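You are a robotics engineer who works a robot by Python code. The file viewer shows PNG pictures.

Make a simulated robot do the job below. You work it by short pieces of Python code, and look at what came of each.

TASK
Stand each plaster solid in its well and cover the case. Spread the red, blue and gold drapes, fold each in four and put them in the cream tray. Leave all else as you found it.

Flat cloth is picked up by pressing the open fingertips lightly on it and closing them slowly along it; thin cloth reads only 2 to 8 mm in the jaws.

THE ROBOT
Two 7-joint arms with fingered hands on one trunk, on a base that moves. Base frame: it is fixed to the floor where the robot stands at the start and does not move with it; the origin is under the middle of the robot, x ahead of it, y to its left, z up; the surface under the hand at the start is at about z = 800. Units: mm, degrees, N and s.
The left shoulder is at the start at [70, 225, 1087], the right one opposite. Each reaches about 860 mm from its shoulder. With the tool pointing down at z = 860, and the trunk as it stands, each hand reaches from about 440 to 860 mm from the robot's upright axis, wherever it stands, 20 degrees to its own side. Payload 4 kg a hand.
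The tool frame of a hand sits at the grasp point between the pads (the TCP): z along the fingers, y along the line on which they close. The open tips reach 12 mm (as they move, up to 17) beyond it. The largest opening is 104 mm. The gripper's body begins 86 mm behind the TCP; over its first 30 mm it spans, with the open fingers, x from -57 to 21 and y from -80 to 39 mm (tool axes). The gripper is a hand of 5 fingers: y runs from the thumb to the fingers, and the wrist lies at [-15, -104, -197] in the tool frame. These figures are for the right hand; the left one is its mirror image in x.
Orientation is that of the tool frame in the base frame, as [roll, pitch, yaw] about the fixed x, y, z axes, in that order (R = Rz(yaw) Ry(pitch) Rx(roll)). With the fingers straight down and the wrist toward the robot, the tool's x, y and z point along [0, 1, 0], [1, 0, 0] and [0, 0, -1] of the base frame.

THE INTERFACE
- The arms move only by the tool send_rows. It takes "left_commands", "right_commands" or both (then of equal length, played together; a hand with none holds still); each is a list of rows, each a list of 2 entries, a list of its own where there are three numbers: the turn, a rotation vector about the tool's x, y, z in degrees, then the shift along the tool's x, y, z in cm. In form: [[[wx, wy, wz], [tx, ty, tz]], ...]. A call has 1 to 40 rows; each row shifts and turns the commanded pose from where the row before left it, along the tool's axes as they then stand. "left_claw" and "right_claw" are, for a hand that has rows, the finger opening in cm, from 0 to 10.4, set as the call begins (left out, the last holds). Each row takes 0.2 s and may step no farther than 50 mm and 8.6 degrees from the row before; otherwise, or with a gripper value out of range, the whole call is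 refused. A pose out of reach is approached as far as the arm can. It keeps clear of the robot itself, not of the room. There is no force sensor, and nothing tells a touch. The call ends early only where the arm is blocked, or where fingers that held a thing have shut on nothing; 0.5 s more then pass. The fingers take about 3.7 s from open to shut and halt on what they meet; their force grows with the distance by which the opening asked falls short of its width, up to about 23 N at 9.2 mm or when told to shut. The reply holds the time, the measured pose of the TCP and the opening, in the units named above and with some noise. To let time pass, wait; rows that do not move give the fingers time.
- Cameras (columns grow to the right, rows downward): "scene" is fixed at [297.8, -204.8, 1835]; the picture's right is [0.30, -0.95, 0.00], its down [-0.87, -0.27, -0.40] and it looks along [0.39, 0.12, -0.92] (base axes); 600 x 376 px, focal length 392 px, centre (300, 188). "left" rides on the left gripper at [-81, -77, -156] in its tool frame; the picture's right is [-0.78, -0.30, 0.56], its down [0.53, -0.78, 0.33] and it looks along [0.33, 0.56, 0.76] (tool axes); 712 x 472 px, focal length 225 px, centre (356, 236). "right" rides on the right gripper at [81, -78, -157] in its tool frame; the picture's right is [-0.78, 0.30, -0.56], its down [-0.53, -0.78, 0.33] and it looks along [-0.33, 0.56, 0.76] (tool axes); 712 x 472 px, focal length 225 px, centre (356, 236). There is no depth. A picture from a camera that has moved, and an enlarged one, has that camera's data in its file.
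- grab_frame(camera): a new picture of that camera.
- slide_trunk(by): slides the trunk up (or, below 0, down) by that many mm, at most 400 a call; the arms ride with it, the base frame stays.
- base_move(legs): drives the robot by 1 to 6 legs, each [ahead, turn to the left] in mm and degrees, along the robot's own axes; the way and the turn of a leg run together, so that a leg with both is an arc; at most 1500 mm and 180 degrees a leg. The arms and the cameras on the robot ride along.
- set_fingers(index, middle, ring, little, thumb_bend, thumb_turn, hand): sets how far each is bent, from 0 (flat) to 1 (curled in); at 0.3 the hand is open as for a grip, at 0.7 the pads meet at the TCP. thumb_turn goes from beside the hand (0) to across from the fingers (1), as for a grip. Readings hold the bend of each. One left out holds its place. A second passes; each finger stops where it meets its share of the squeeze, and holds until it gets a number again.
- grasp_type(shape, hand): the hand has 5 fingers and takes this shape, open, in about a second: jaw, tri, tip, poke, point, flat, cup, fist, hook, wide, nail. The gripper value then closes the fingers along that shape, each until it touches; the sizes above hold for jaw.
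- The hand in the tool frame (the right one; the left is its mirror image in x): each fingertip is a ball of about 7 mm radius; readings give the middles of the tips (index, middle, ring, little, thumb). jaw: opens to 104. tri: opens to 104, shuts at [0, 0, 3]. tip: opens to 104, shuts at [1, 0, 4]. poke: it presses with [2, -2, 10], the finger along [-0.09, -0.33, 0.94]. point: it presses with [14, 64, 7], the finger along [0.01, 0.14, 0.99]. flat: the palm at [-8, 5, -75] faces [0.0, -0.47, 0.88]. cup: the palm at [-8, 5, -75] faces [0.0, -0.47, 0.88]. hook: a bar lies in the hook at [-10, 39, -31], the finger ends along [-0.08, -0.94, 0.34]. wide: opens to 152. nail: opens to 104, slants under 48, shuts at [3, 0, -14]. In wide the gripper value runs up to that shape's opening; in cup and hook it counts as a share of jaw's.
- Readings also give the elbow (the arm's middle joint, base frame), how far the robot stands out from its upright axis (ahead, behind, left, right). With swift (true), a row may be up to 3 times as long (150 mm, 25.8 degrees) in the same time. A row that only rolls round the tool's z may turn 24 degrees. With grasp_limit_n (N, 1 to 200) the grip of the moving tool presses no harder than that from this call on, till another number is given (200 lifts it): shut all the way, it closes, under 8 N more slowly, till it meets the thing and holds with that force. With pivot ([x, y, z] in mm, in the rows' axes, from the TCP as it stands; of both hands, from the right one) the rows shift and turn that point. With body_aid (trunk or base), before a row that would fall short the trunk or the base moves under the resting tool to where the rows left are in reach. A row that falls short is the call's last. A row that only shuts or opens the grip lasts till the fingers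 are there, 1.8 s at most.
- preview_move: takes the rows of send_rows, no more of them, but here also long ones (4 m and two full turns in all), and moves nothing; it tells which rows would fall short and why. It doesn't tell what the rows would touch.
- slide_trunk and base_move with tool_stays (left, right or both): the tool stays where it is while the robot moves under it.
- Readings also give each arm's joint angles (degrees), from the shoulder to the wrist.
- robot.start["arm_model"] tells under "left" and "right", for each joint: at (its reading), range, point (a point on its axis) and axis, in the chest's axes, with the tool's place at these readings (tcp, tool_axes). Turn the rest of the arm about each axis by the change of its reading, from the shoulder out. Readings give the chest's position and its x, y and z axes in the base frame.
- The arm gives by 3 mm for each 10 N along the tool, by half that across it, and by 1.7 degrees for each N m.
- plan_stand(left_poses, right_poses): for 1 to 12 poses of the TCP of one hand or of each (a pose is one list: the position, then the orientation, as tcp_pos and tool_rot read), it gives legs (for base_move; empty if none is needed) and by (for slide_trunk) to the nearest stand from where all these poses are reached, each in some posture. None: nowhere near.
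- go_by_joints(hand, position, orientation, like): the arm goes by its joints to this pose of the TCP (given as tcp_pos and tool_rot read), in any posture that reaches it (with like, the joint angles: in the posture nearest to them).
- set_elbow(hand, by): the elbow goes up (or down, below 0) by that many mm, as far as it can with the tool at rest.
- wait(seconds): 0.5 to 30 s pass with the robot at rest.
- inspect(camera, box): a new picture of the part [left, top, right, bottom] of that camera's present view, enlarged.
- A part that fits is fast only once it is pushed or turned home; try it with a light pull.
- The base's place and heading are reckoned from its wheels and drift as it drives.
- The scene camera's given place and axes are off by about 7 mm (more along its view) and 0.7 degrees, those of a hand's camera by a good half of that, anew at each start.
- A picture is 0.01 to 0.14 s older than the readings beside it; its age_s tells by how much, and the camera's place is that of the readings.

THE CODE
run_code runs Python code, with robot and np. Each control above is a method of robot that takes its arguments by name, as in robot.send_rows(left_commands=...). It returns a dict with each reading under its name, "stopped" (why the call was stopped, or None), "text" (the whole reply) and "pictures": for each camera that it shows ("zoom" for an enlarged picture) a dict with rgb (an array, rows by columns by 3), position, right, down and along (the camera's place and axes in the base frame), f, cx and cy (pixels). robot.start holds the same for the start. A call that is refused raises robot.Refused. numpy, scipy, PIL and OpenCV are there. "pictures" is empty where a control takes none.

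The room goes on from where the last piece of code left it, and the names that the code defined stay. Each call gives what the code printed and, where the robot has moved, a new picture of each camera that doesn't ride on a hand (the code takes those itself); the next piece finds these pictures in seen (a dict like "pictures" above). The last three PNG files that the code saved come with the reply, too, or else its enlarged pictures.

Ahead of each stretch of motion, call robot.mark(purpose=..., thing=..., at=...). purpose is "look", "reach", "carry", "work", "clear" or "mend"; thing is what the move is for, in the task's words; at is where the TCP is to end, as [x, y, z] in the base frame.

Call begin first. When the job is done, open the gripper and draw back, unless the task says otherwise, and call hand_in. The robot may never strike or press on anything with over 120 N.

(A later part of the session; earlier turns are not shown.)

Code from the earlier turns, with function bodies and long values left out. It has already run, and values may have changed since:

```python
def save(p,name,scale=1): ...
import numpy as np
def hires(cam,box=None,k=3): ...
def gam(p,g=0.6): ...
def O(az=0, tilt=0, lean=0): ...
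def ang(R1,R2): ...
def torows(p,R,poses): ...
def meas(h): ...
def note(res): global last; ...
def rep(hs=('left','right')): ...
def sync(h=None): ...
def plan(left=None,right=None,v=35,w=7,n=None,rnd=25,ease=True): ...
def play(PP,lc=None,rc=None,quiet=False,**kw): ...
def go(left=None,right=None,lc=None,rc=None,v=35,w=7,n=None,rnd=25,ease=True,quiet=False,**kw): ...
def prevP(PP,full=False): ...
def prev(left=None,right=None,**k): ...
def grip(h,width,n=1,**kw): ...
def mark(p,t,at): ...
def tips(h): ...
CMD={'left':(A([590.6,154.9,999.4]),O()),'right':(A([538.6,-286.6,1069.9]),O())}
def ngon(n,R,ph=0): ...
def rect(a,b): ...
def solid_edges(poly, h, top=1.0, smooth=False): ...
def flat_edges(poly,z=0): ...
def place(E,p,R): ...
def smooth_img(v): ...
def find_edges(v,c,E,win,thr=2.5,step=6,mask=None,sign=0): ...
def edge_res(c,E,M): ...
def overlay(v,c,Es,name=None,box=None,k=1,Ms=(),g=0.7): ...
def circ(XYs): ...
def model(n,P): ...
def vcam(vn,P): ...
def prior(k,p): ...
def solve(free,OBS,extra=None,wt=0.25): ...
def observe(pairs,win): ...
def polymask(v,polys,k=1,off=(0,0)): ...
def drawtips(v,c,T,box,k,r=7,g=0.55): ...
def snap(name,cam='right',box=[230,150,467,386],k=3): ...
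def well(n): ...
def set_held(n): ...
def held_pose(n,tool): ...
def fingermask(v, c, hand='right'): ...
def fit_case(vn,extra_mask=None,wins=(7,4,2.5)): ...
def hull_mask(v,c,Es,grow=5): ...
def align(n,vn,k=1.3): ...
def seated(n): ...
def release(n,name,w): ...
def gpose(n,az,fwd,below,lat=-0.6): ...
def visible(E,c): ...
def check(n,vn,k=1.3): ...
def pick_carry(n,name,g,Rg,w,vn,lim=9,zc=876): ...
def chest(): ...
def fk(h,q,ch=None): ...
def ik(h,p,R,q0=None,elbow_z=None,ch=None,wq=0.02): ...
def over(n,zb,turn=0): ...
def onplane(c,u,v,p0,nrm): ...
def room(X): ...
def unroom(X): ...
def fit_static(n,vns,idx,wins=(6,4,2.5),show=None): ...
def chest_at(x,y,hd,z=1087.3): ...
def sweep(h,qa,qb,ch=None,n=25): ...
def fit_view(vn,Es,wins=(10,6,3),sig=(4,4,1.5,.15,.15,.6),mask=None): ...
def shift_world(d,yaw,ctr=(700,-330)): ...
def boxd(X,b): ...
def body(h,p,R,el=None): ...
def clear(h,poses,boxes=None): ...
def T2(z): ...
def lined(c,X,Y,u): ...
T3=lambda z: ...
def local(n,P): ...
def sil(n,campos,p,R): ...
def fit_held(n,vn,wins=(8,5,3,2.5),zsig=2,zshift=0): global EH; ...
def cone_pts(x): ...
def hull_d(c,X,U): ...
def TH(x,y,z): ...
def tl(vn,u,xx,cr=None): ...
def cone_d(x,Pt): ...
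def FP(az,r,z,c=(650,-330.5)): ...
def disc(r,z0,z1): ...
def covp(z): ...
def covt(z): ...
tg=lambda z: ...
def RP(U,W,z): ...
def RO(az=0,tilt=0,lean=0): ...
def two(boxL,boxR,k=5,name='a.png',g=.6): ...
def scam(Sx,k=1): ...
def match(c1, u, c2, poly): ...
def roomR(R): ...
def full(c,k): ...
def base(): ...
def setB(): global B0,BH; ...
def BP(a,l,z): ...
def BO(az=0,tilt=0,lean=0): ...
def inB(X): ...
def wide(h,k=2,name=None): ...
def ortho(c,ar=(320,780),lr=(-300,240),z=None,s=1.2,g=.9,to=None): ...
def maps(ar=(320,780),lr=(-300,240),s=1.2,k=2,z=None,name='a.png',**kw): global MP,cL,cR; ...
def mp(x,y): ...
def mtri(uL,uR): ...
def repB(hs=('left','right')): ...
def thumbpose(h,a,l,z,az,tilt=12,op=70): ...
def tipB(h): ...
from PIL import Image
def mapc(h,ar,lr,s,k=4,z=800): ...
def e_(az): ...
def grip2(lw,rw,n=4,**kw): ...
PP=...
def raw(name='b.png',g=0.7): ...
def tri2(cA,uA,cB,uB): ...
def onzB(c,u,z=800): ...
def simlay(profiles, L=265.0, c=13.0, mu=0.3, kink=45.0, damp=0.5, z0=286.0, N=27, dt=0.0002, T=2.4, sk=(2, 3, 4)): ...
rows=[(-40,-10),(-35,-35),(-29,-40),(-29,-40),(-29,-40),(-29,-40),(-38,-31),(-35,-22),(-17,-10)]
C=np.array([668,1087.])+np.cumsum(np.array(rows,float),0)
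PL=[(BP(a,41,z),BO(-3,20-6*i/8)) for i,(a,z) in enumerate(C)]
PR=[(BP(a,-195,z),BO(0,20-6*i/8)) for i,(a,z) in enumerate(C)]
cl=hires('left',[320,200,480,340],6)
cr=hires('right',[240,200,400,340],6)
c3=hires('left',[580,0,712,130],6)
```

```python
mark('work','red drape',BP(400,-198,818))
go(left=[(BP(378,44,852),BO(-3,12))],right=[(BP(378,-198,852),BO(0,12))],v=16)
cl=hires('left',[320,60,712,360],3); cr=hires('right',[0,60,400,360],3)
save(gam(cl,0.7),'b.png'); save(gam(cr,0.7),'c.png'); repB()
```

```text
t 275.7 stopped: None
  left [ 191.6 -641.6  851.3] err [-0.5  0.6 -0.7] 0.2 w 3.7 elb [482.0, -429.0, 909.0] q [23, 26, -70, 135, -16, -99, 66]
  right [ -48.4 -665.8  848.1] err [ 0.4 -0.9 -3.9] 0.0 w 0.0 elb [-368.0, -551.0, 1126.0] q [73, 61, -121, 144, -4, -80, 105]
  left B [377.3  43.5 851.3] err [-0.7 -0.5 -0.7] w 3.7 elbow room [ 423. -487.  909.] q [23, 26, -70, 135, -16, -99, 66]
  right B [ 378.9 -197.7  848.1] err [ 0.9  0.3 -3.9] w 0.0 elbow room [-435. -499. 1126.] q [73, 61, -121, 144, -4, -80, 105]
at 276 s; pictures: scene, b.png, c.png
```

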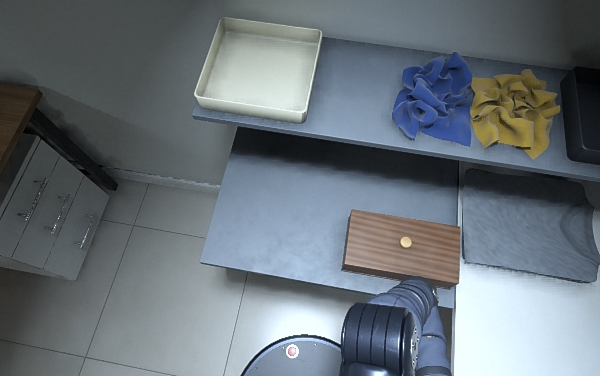

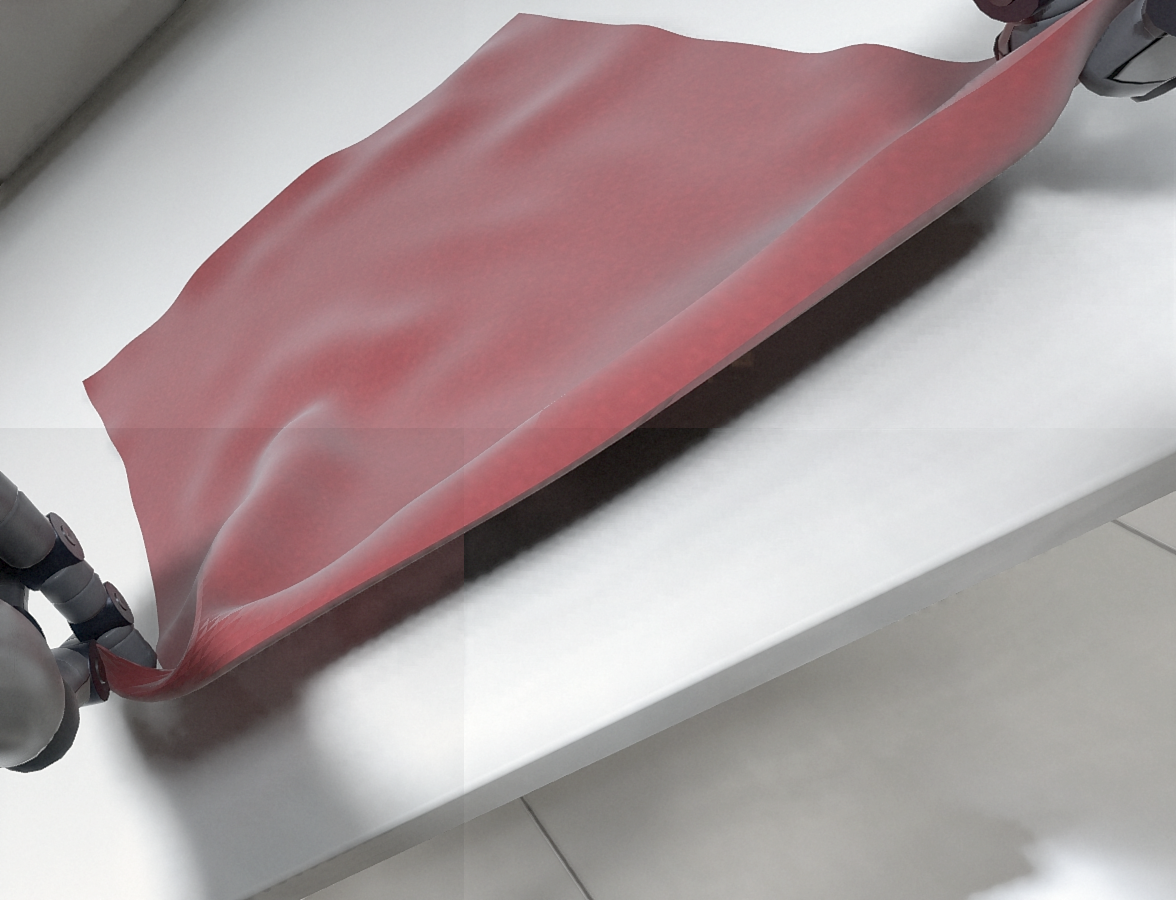

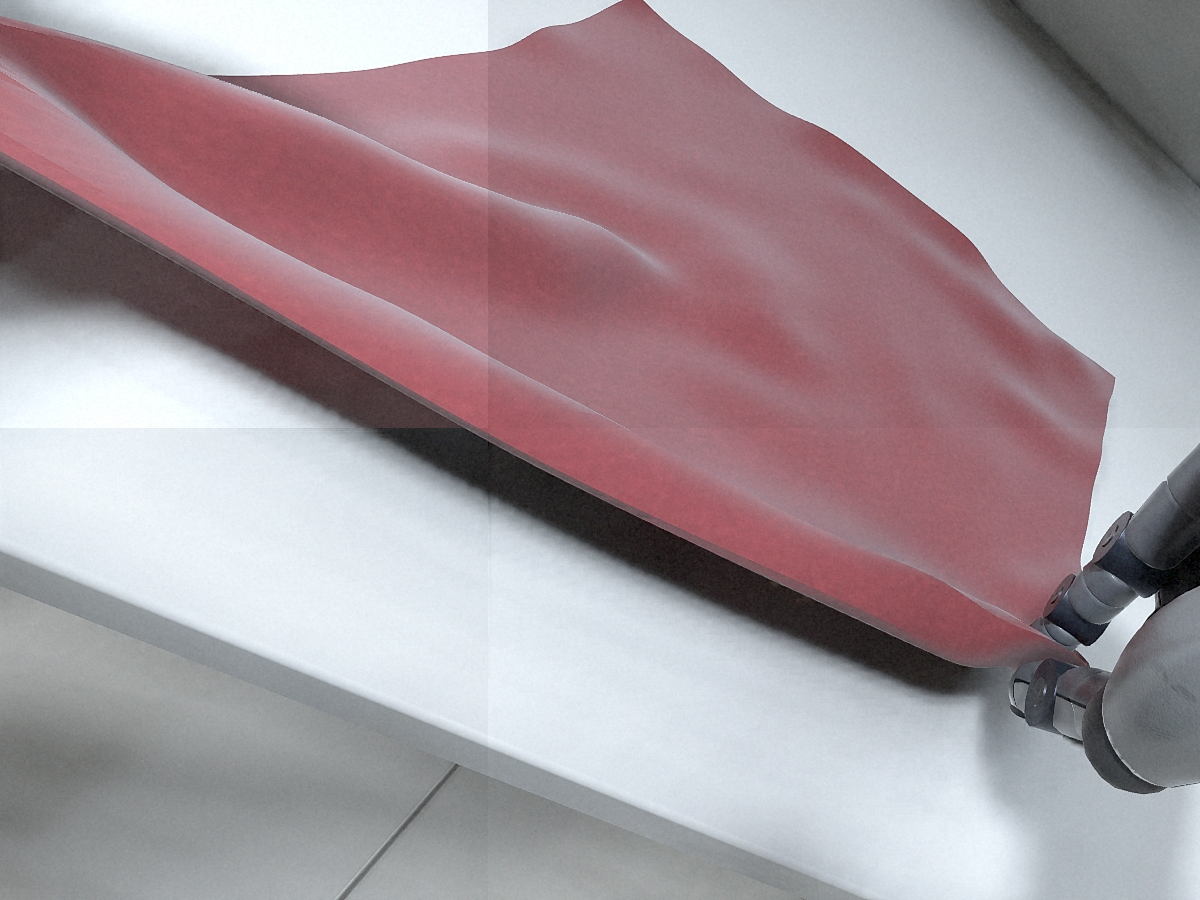

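```python
go(left=[(BP(384,32,848),BO(-3,6))],right=[(BP(384,-186,850),BO(0,6))],v=8)
cl=hires('left',[320,60,712,360],3); cr=hires('right',[0,60,400,360],3)
save(gam(cl,0.7),'b.png'); save(gam(cr,0.7),'c.png'); repB()
```

```text
t 276.9 stopped: None
  left [ 180.3 -648.8  847.5] err [-0.4  0.5 -0.5] 0.2 w 3.7 elb [463.0, -444.0, 906.0] q [24, 22, -66, 132, -7, -102, 63]
  right [ -36.  -670.7  846.2] err [ 0.3 -1.  -3.8] 0.2 w 0.0 elb [-356.0, -567.0, 1132.0] q [76, 58, -118, 142, 9, -79, 103]
  left B [383.4  31.6 847.5] err [-0.6 -0.4 -0.5] w 3.7 elbow room [ 402. -500.  906.] q [24, 22, -66, 132, -7, -102, 63]
  right B [ 385.  -185.8  846.2] err [ 1.   0.2 -3.8] w 0.0 elbow room [-426. -517. 1132.] q [76, 58, -118, 142, 9, -79, 103]
at 277 s; pictures: scene, b.png, c.png
```

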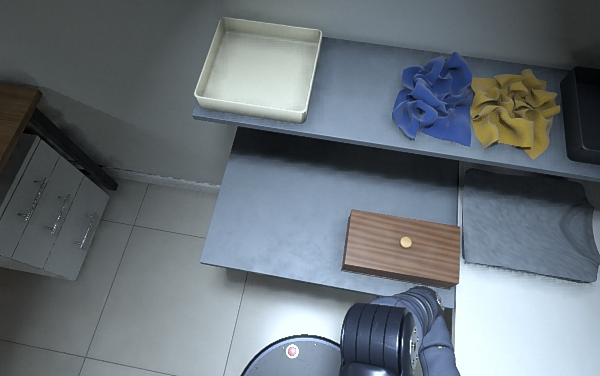

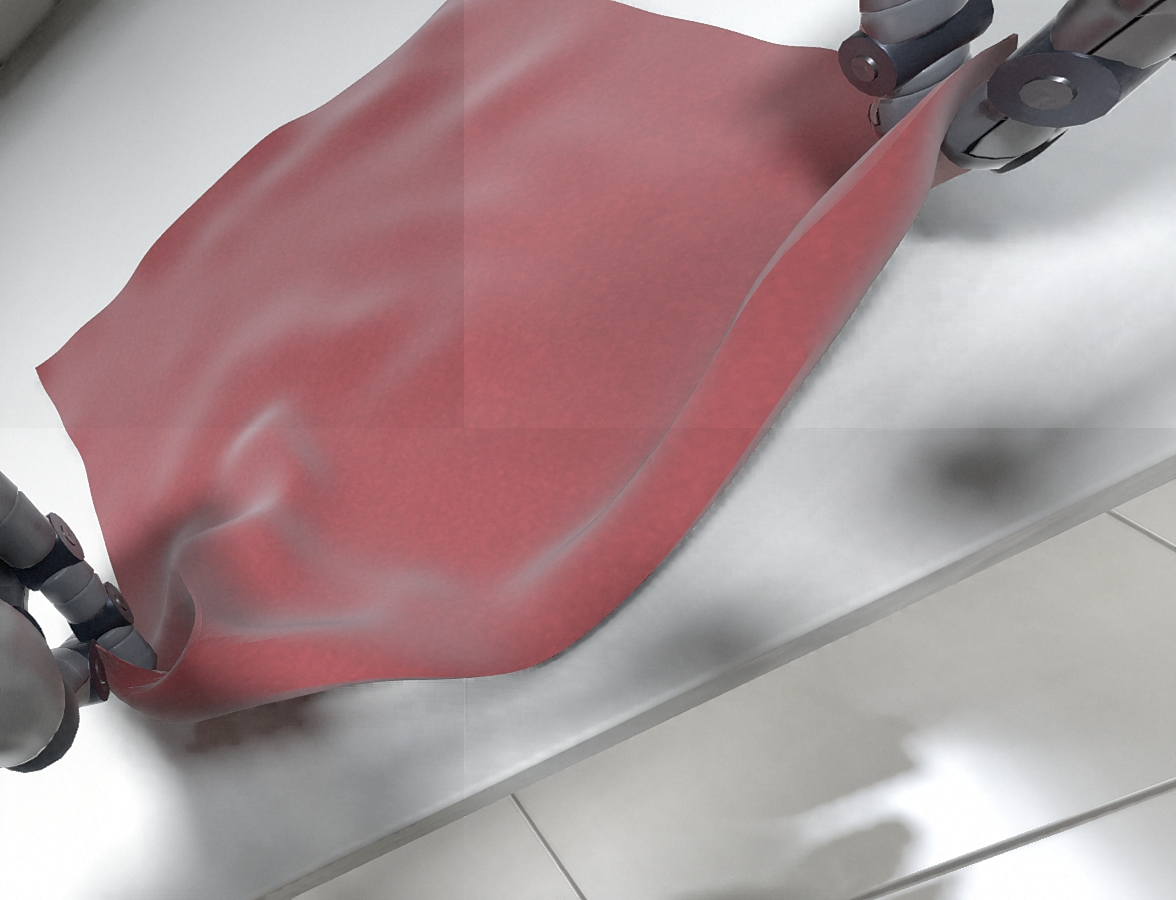

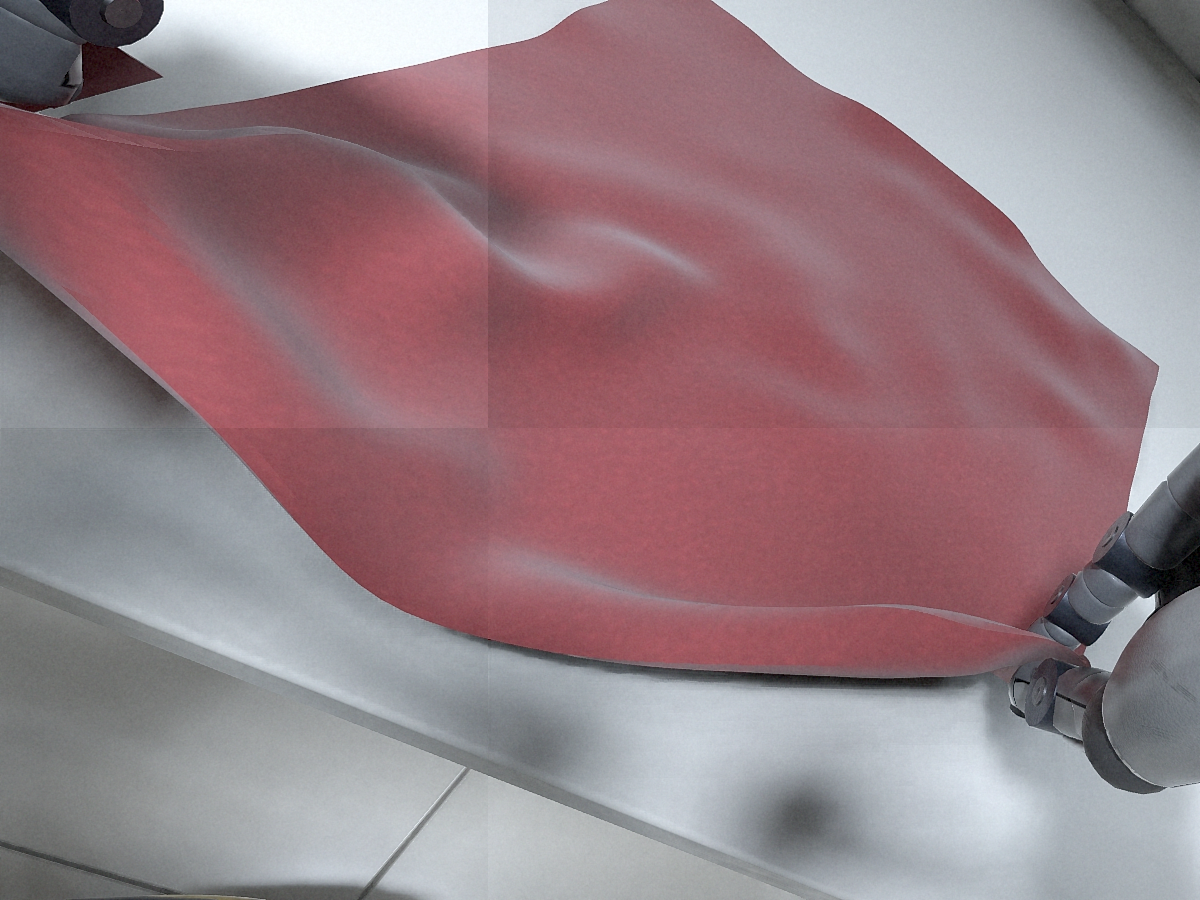

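```python
go(left=[(BP(404,40,820),BO(-3,4))],right=[(BP(404,-195,820),BO(0,4))],v=10)
mark('clear','red drape',BP(404,-197,826))
go(left=[(BP(398,42,826),BO(-3,4))],right=[(BP(398,-197,826),BO(0,4))],lc=62,rc=62,n=12,ease=False)
repB(); maps(ar=(300,720),lr=(-280,140),s=1.5); raw()
```

```text
t 278.5 stopped: None
  left [ 190.6 -667.8  818.9] err [ 0.   0.7 -1.1] 0.3 w 3.7 elb [477.0, -441.0, 911.0] q [24, 25, -64, 126, -4, -95, 64]
  right [ -43.3 -691.5  816.2] err [ 0.1 -1.  -3.8] 0.3 w 0.0 elb [-355.0, -569.0, 1130.0] q [76, 57, -118, 135, 10, -72, 102]
t 282.2 stopped: None
  left [ 191.4 -661.5  824.8] err [-0.6  0.8 -1.2] 0.4 w 61.7 elb [477.0, -440.0, 911.0] q [24, 25, -64, 128, -4, -97, 64]
  right [ -46.  -685.1  820.9] err [-0.1 -0.4 -5.1] 0.1 w 62.2 elb [-359.0, -564.0, 1131.0] q [76, 58, -118, 136, 10, -72, 102]
  left B [397.1  41.5 824.8] err [-0.9 -0.5 -1.2] w 61.7 elbow room [ 417. -497.  911.] q [24, 25, -64, 128, -4, -97, 64]
  right B [ 398.4 -197.1  820.9] err [ 0.4 -0.1 -5.1] w 62.2 elbow room [-428. -513. 1131.] q [76, 58, -118, 136, 10, -72, 102]
at 282 s; pictures: scene, a.png, b.png
```

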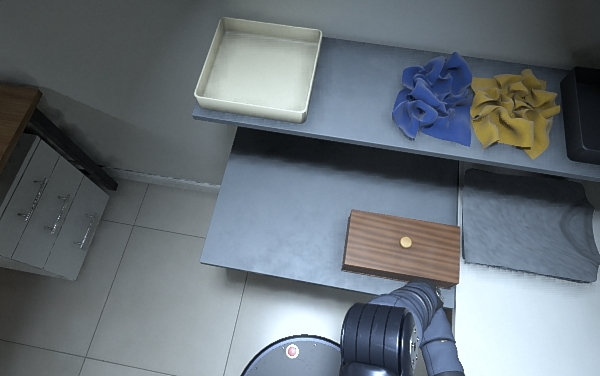

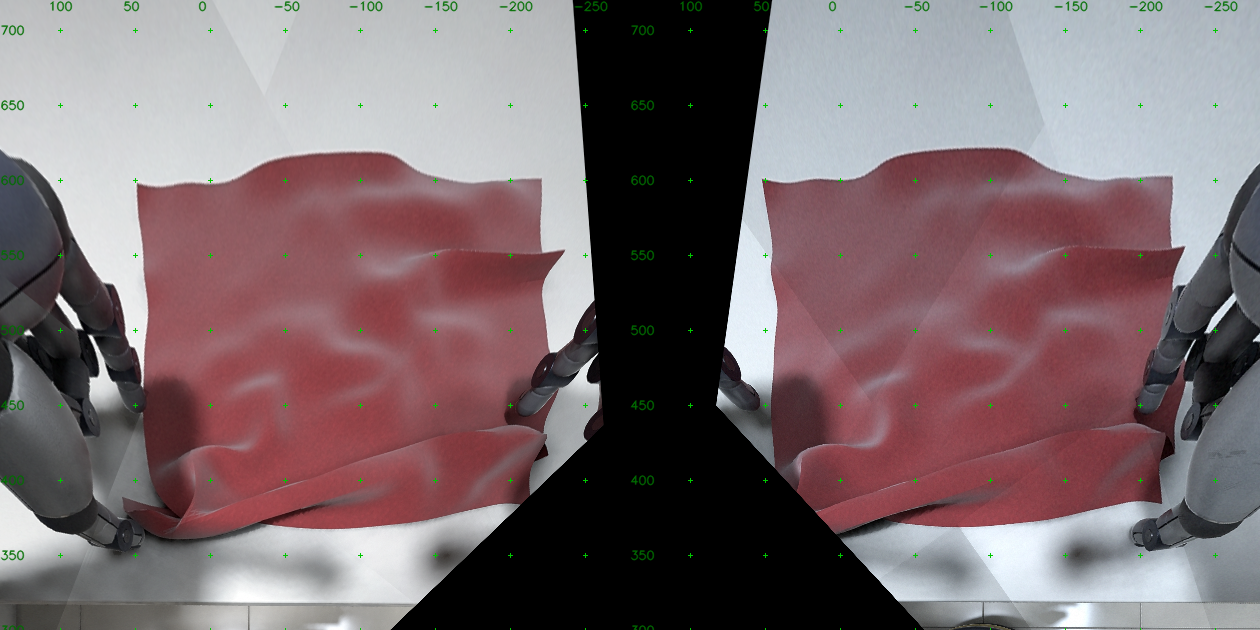

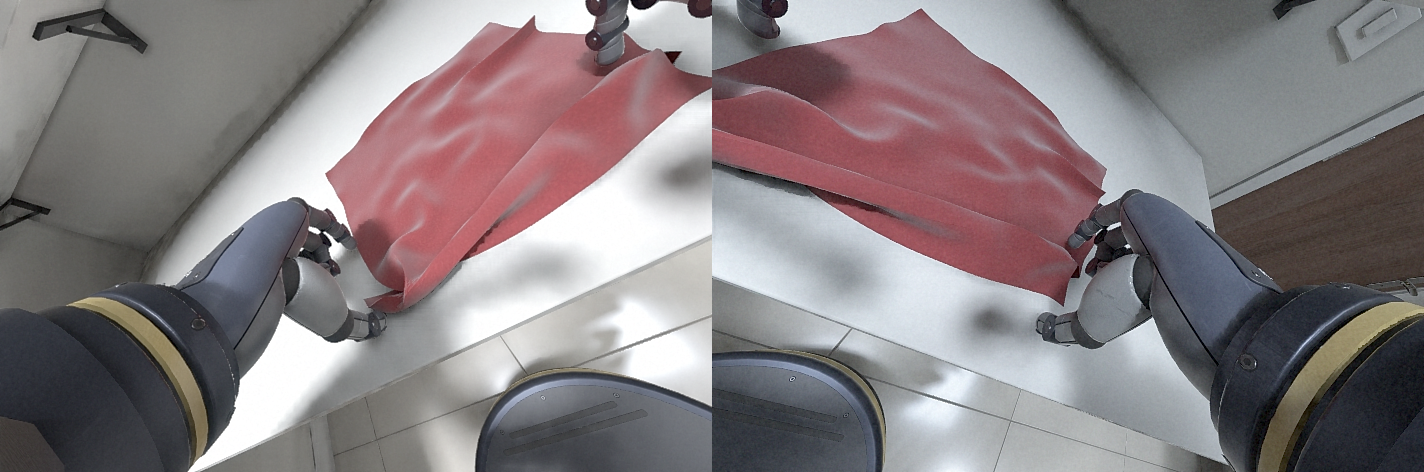

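```python
sync('right')
cl=hires('left',[330,215,480,345],6); save(gam(cl,0.6),'b.png')
cr=hires('right',[0,20,200,220],5); save(gam(cr,0.6),'c.png')
print(tipB('left'),tipB('right'),inB(cl['position']))
```

```text
[[435.4  39.5 824. ]
 [358.3  43.5 818.8]] [[ 436.4 -196.1  819.5]
 [ 360.1 -196.6  815.8]] [304.9 -32.5 974. ]
at 282 s; pictures: b.png, c.png
```

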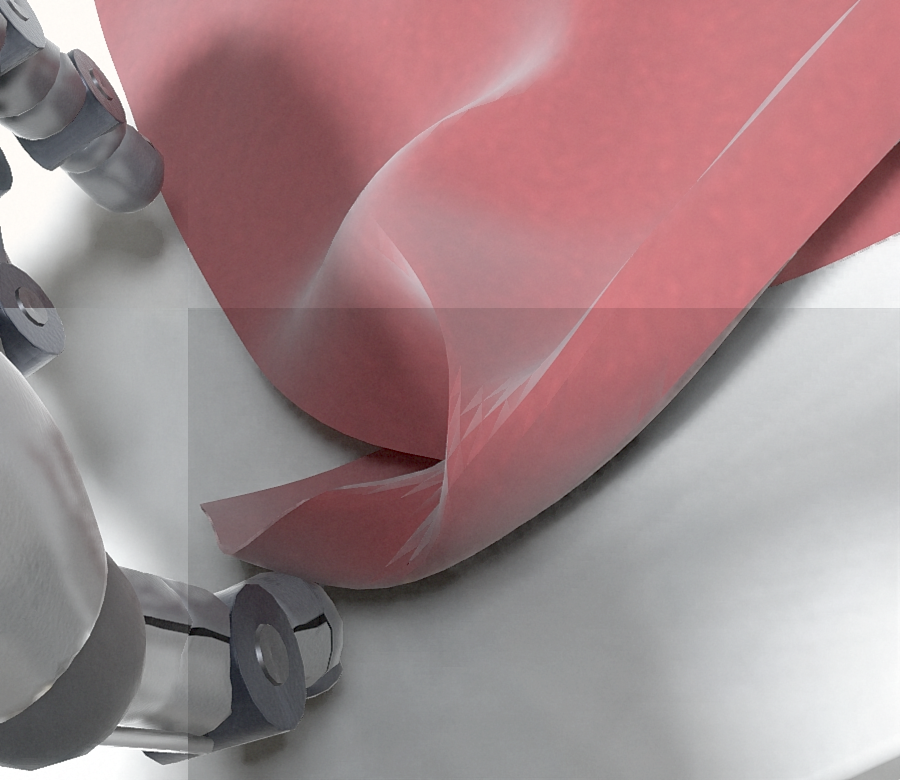

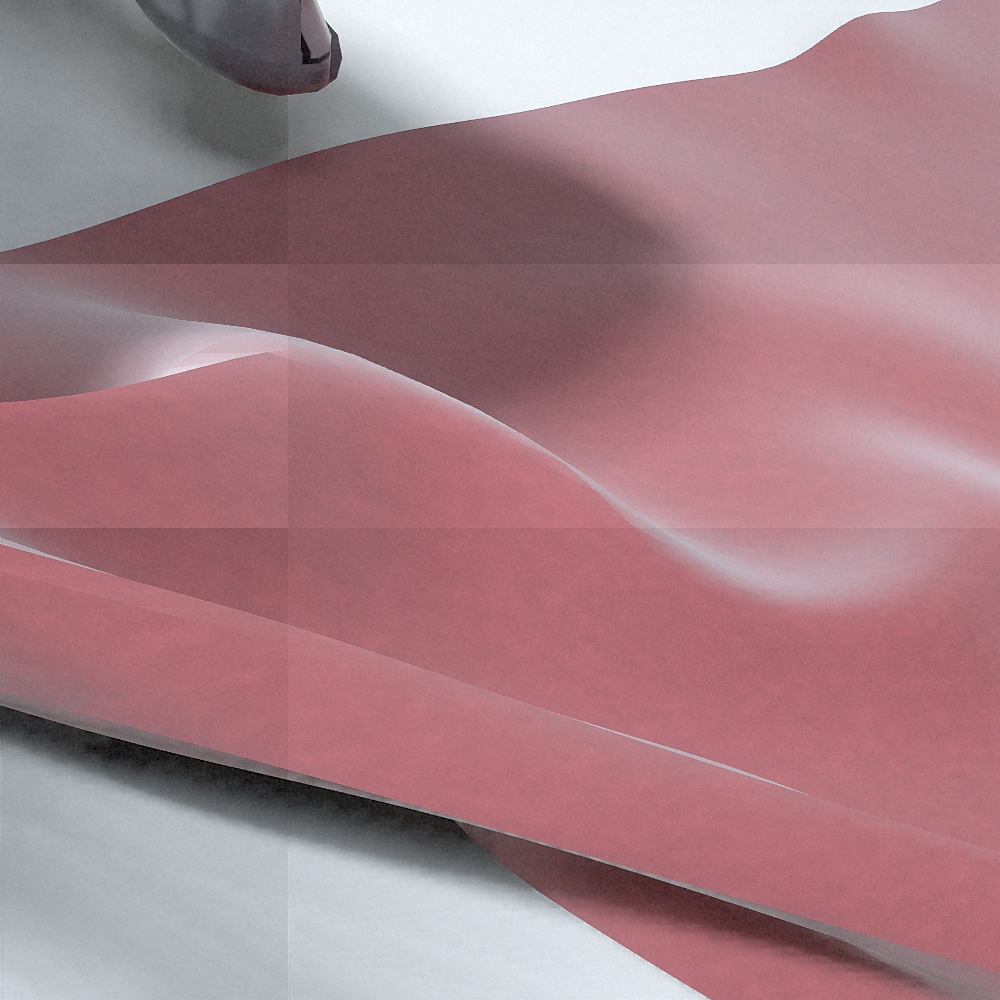

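```python
for u,z in (((203,505),802),((235,552),806),((275,530),808),((380,450),801),((440,470),812)): print(onzB(cl,u,z))
cr=hires('right',[280,220,420,360],6); save(gam(cr,0.6),'c.png')
```

```text
[389.2  54.8 802. ]
[378.5  50.5 806. ]
[377.3  42.5 808. ]
[382.3  26.  801. ]
[370.8  16.1 812. ]
at 282 s; pictures: c.png
```

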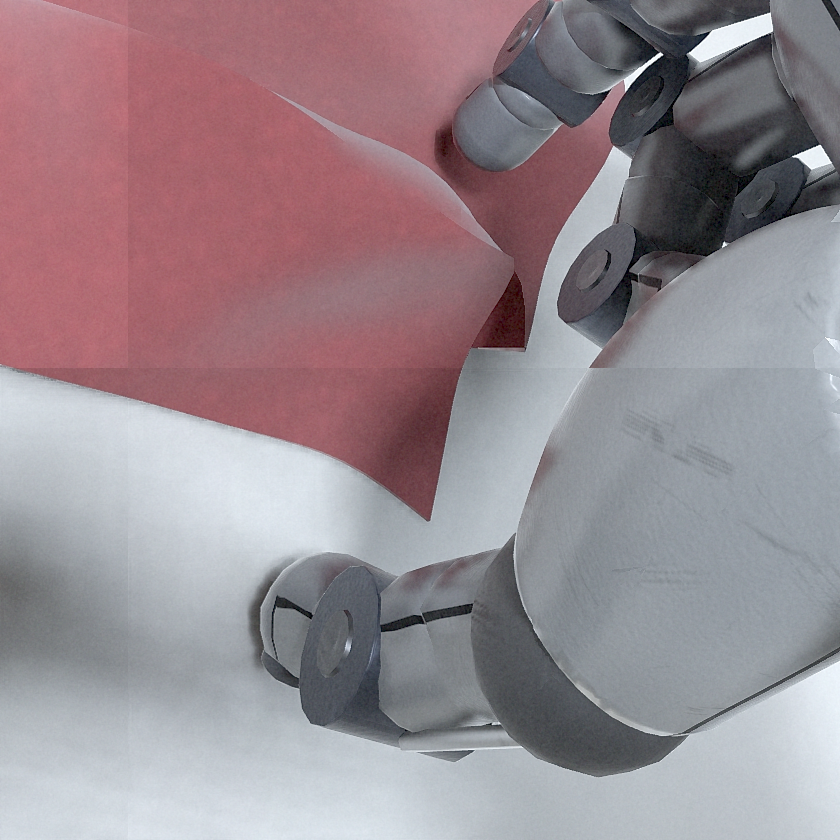

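```python
Lp=np.array([379,42.])+38*e_(-7); Rp=np.array([396,-203.])+38*e_(-3)
mark('reach','red drape',BP(*Rp,810))
go(left=[(BP(402,41,842),BO(-4,3)),(BP(*Lp,836),BO(-7)),(BP(*Lp,810.5),BO(-7))],right=[(BP(404,-199,838),BO(0,3)),(BP(*Rp,834),BO(-3)),(BP(*Rp,810),BO(-3))],v=14,rnd=10)
repB(); maps(ar=(300,720),lr=(-280,140),s=1.5)
```

```text
t 284.3 stopped: None
  left [ 187.9 -680.7  811.7] err [-1.3  0.7  1.2] 0.1 w 61.6 elb [474.0, -451.0, 915.0] q [26, 24, -61, 122, 4, -93, 59]
  right [ -50.3 -721.5  812.2] err [ 0.2 -0.3  2.2] 0.2 w 62.2 elb [-349.0, -577.0, 1139.0] q [78, 56, -116, 128, 20, -68, 99]
  left B [415.9  36.2 811.7] err [-0.8 -1.2  1.2] w 61.6 elbow room [ 412. -508.  915.] q [26, 24, -61, 122, 4, -93, 59]
  right B [ 434.2 -204.8  812.2] err [0.3 0.2 2.2] w 62.2 elbow room [-420. -528. 1139.] q [78, 56, -116, 128, 20, -68, 99]
at 284 s; pictures: scene, a.png
```

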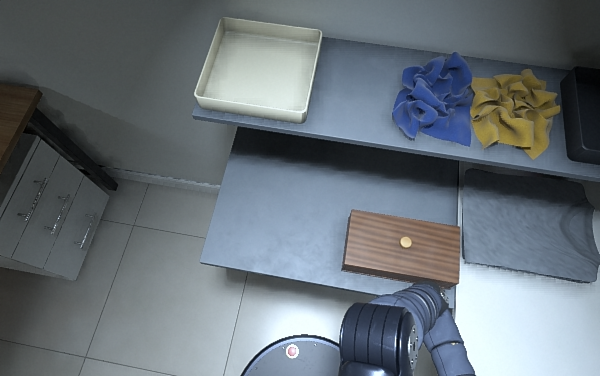

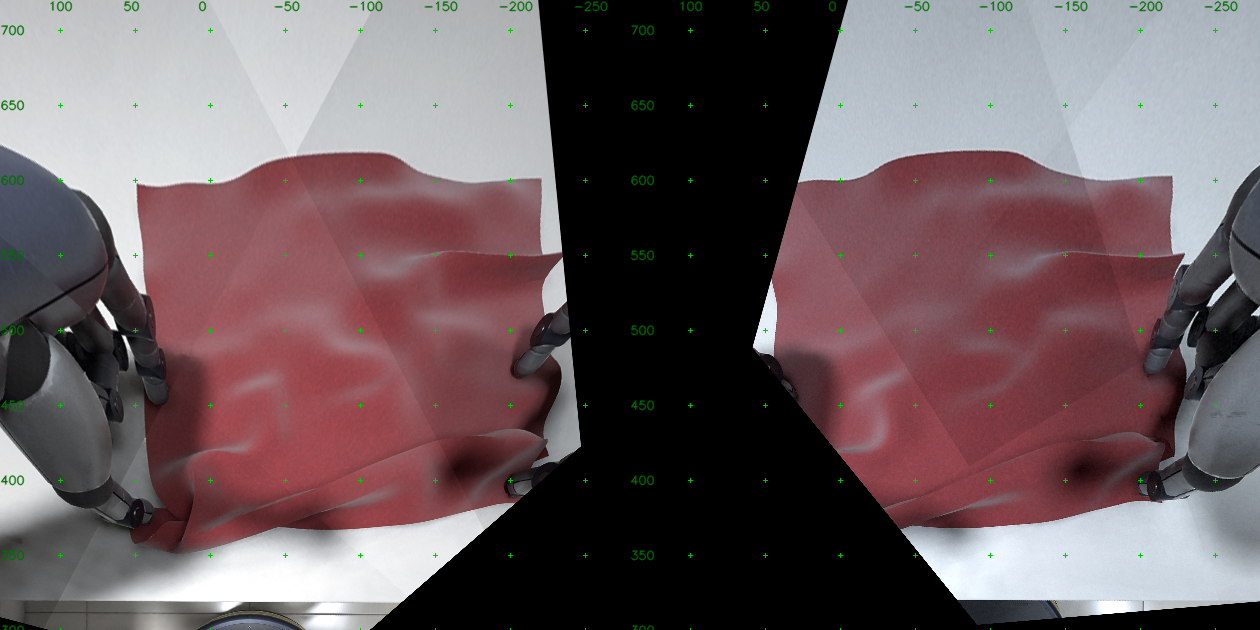

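```python
L2=Lp-21*e_(-7)+[0,6]; R2=Rp-21*e_(-3)+[0,-3]
mark('work','red drape',BP(*R2,809))
go(left=[(BP(*L2,809),BO(-9))],right=[(BP(*R2,809),BO(-3))],lc=104,rc=104,n=8,ease=False)
repB(); maps(ar=(300,720),lr=(-280,140),s=1.5); print(tipB('left'),tipB('right')); raw()
```

```text
t 286.4 stopped: None
  left [ 194.2 -658.8  809.6] err [-1.5  1.   0.6] 0.2 w 91.3 elb [488.0, -437.0, 915.0] q [24, 27, -62, 126, 3, -92, 58]
  right [ -54.6 -700.6  810.2] err [-0.2 -0.1  1.2] 0.3 w 100.0 elb [-356.0, -568.0, 1134.0] q [76, 58, -117, 132, 17, -70, 100]
  left B [394.7  44.5 809.6] err [-1.2 -1.4  0.6] w 91.3 elbow room [ 428. -496.  915.] q [24, 27, -62, 126, 3, -92, 58]
  right B [ 413.  -207.1  810.2] err [ 0.  -0.2  1.2] w 100.0 elbow room [-426. -518. 1134.] q [76, 58, -117, 132, 17, -70, 100]
[[451.1  35.9 807.5]
 [336.6  54.4 807.4]] [[ 472.6 -210.5  809.8]
 [ 353.2 -203.8  809.3]]
at 289 s; pictures: scene, a.png, b.png
```

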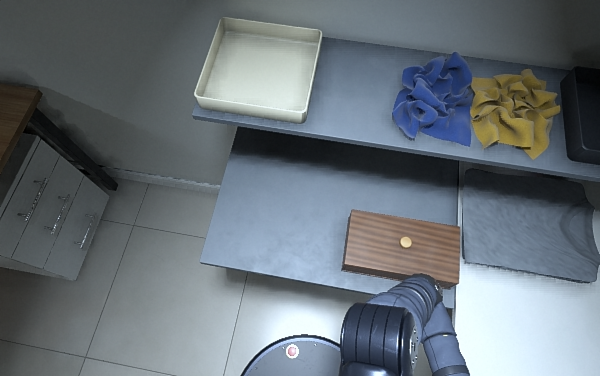

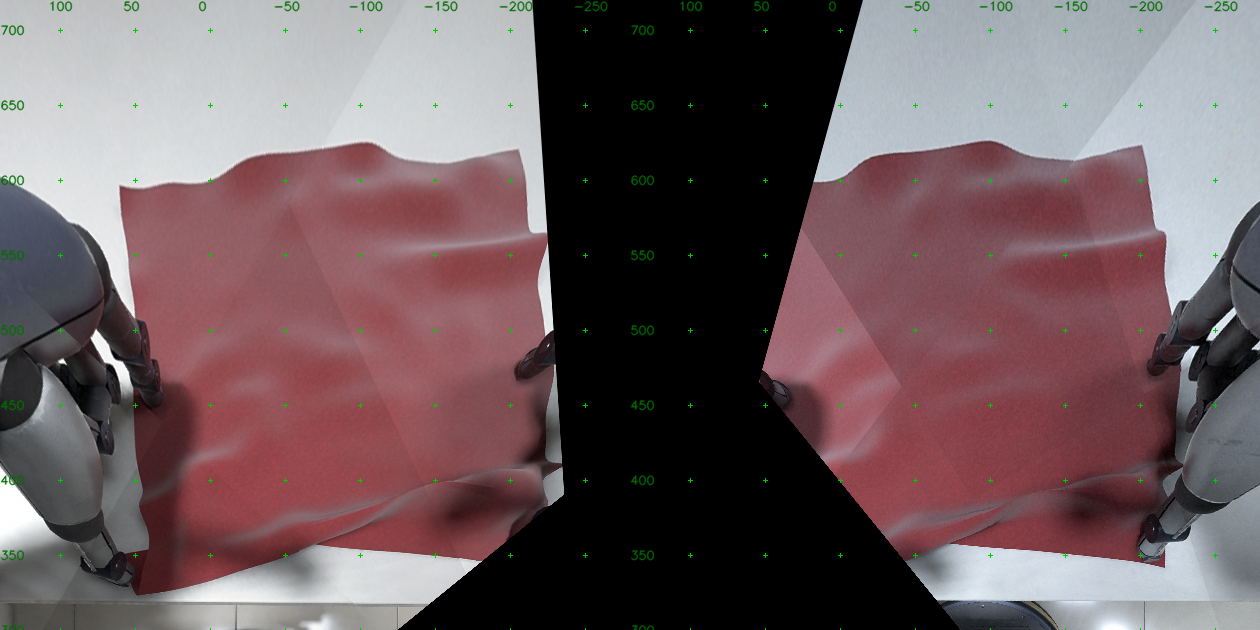

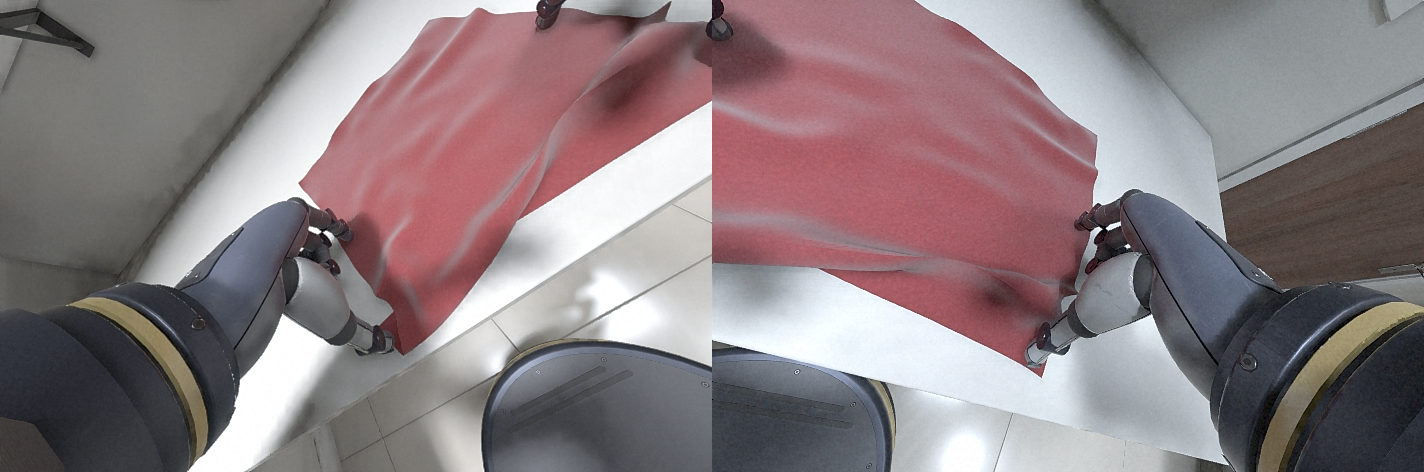

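```python
tb=tipB('left')[1]; print(tb, np.round((tips('left')-meas('left')[0])@meas('left')[1],1)[[0,4]])
def ballpose(h,i,a,l,z,R,loc=None):
    p,Rm=meas(h); loc=(tips(h)[i]-p)@Rm if loc is None else np.array(loc,float)
    return (BP(a,l,z)-R@loc,R)
Lh=ballpose('left',4,tb[0]+1,tb[1]+1,tb[2]-1.0,BO(-9,9))
r0=(BP(425,-208,845),BO(-2,4)); r1=thumbpose('right',604,-196,835,5,12,70); r2=thumbpose('right',606,-194,807.5,5,12,70)
mark('reach','red drape',r2[0])
PP=plan(right=[r0,r1],v=30)
n=len(PP['right']); PP['left']=plan(left=[Lh],n=n)['left']
play(PP,rc=70)
repB(); maps(ar=(300,720),lr=(-280,140),s=1.5)
```

```text
[336.6  54.4 807.4] [[  0.4  57.    2. ]
 [  0.6 -58.9   2.3]]
t 291.2 stopped: None
  right [ -18.7 -929.7  848.9] err [-0.4  0.1  2.2] 0.2 w 70.6 elb [-289.0, -633.0, 1157.0] q [85, 42, -113, 94, 27, -43, 85]
  left [ 194.3 -657.4  818.2] err [-1.1  1.2  0.3] 0.4 w 93.8 elb [500.0, -422.0, 915.0] q [22, 29, -66, 130, -8, -88, 62]
  left B [393.3  44.7 818.2] err [-1.3 -1.   0.3] w 93.8 elbow room [ 442. -482.  915.] q [22, 29, -66, 130, -8, -88, 62]
  right B [ 644.5 -192.8  848.9] err [-0.1 -0.4  2.2] w 70.6 elbow room [-368. -591. 1157.] q [85, 42, -113, 94, 27, -43, 85]
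at 293 s; pictures: scene, a.png
```

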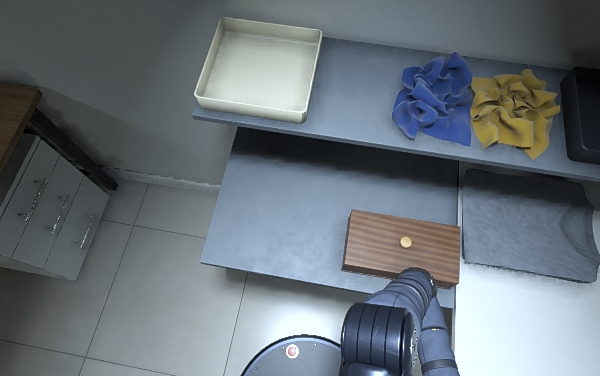

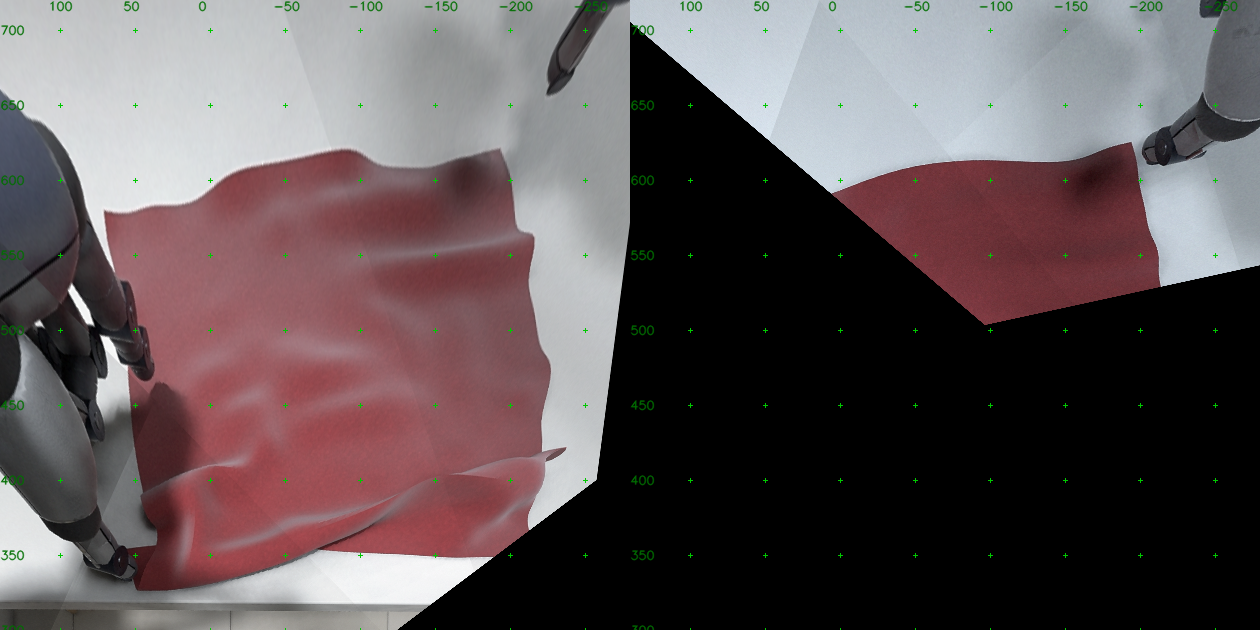

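```python
CMD['right']=(CMD['right'][0]+np.array([0,0,3.2]),CMD['right'][1])
r2=thumbpose('right',609,-182,807.5,5,12,70); r3=thumbpose('right',634,-203,807.5,5,12,70)
go(right=[r2],v=14)
mark('work','red drape',r3[0])
go(right=[r3],v=8)
repB(); maps(ar=(300,720),lr=(-280,140),s=1.5)
cl=hires('left',[330,250,480,380],6); save(gam(cl,0.6),'b.png')
```

```text
t 296.2 stopped: None
  right [  -4.  -933.4  821.5] err [-0.1  0.1  2.3] 0.2 w 70.3 elb [-272.0, -641.0, 1137.0] q [81, 39, -112, 90, 24, -42, 87]
t 297.9 stopped: None
  right [ -21.2 -959.9  821.1] err [1.3 0.4 1.9] 0.2 w 67.6 elb [-268.0, -644.0, 1142.0] q [82, 38, -113, 84, 27, -37, 84]
  left B [393.   45.2 818.2] err [-1.7 -0.6  0.3] w 93.5 elbow room [ 442. -482.  916.] q [22, 29, -66, 130, -8, -88, 62]
  right B [ 674.3 -198.2  821.1] err [-0.3  1.3  1.9] w 67.6 elbow room [-348. -604. 1142.] q [82, 38, -113, 84, 27, -37, 84]
at 300 s; pictures: scene, a.png, b.png
```

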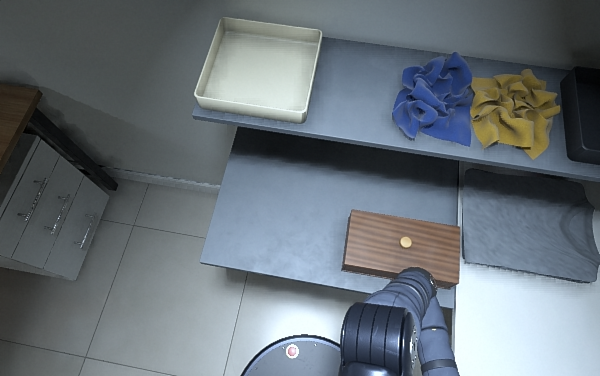

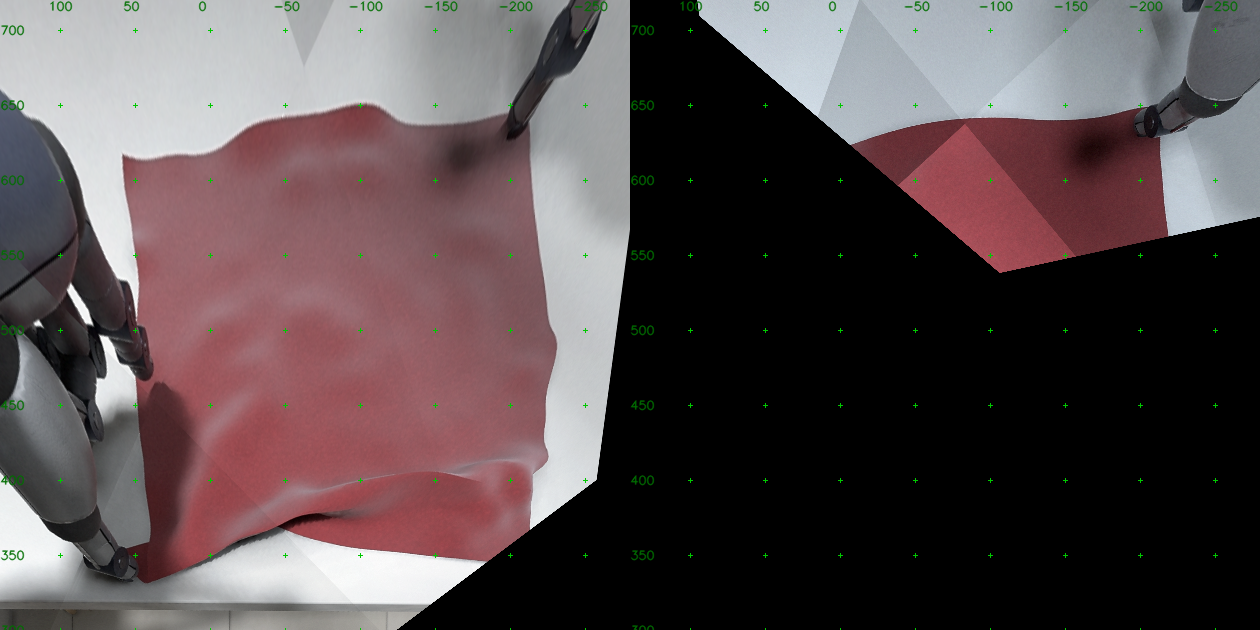

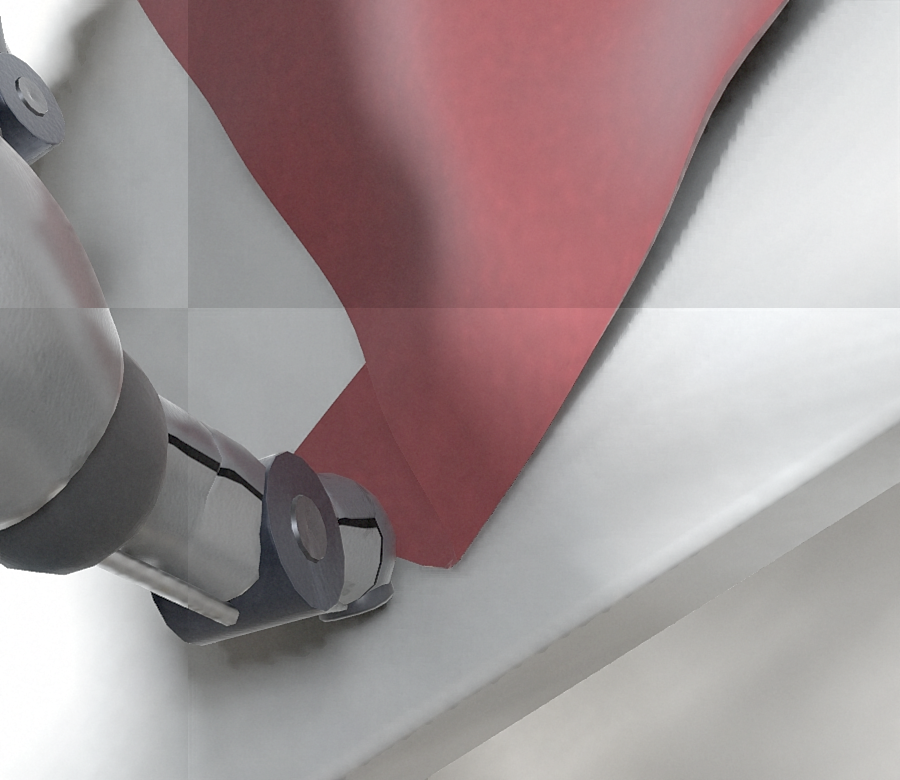

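```python
l0=(CMD['left'][0]+[0,0,30],BO(-7,7)); r0=thumbpose('right',631,-201,838,5,12,70)
l1=(BP(440,36,880),BO(4,0)); r1=(BP(470,-208,880),BO(5,0))
PP=plan(left=[l0,l1],right=[r0,r1],v=26); clear('left',[l0,l1]); 
mark('reach','red drape',BP(486,-208,811))
play(PP,lc=55,rc=55)
repB(); maps(ar=(300,720),lr=(-280,140),s=1.5)
```

```text
clearance left {'shelf': (286, 0), 'tray': (440, 0), 'shelf2': (291, 1), 'cover': (28, 0)}
t 303.1 stopped: None
  left [ 189.3 -703.3  878.7] err [-0.7  1.4 -1.3] 0.3 w 54.2 elb [433.0, -491.0, 921.0] q [32, 16, -55, 123, 4, -110, 61]
  right [ -50.5 -757.4  878.1] err [-0.4  0.  -1.9] 0.3 w 54.1 elb [-361.0, -569.0, 1186.0] q [92, 59, -116, 128, 35, -60, 84]
  left B [438.6  35.5 878.7] err [-1.4 -0.5 -1.3] w 54.2 elbow room [ 367. -542.  921.] q [32, 16, -55, 123, 4, -110, 61]
  right B [ 469.9 -208.4  878.1] err [-0.1 -0.4 -1.9] w 54.1 elbow room [-431. -518. 1186.] q [92, 59, -116, 128, 35, -60, 84]
at 303 s; pictures: scene, a.png
```

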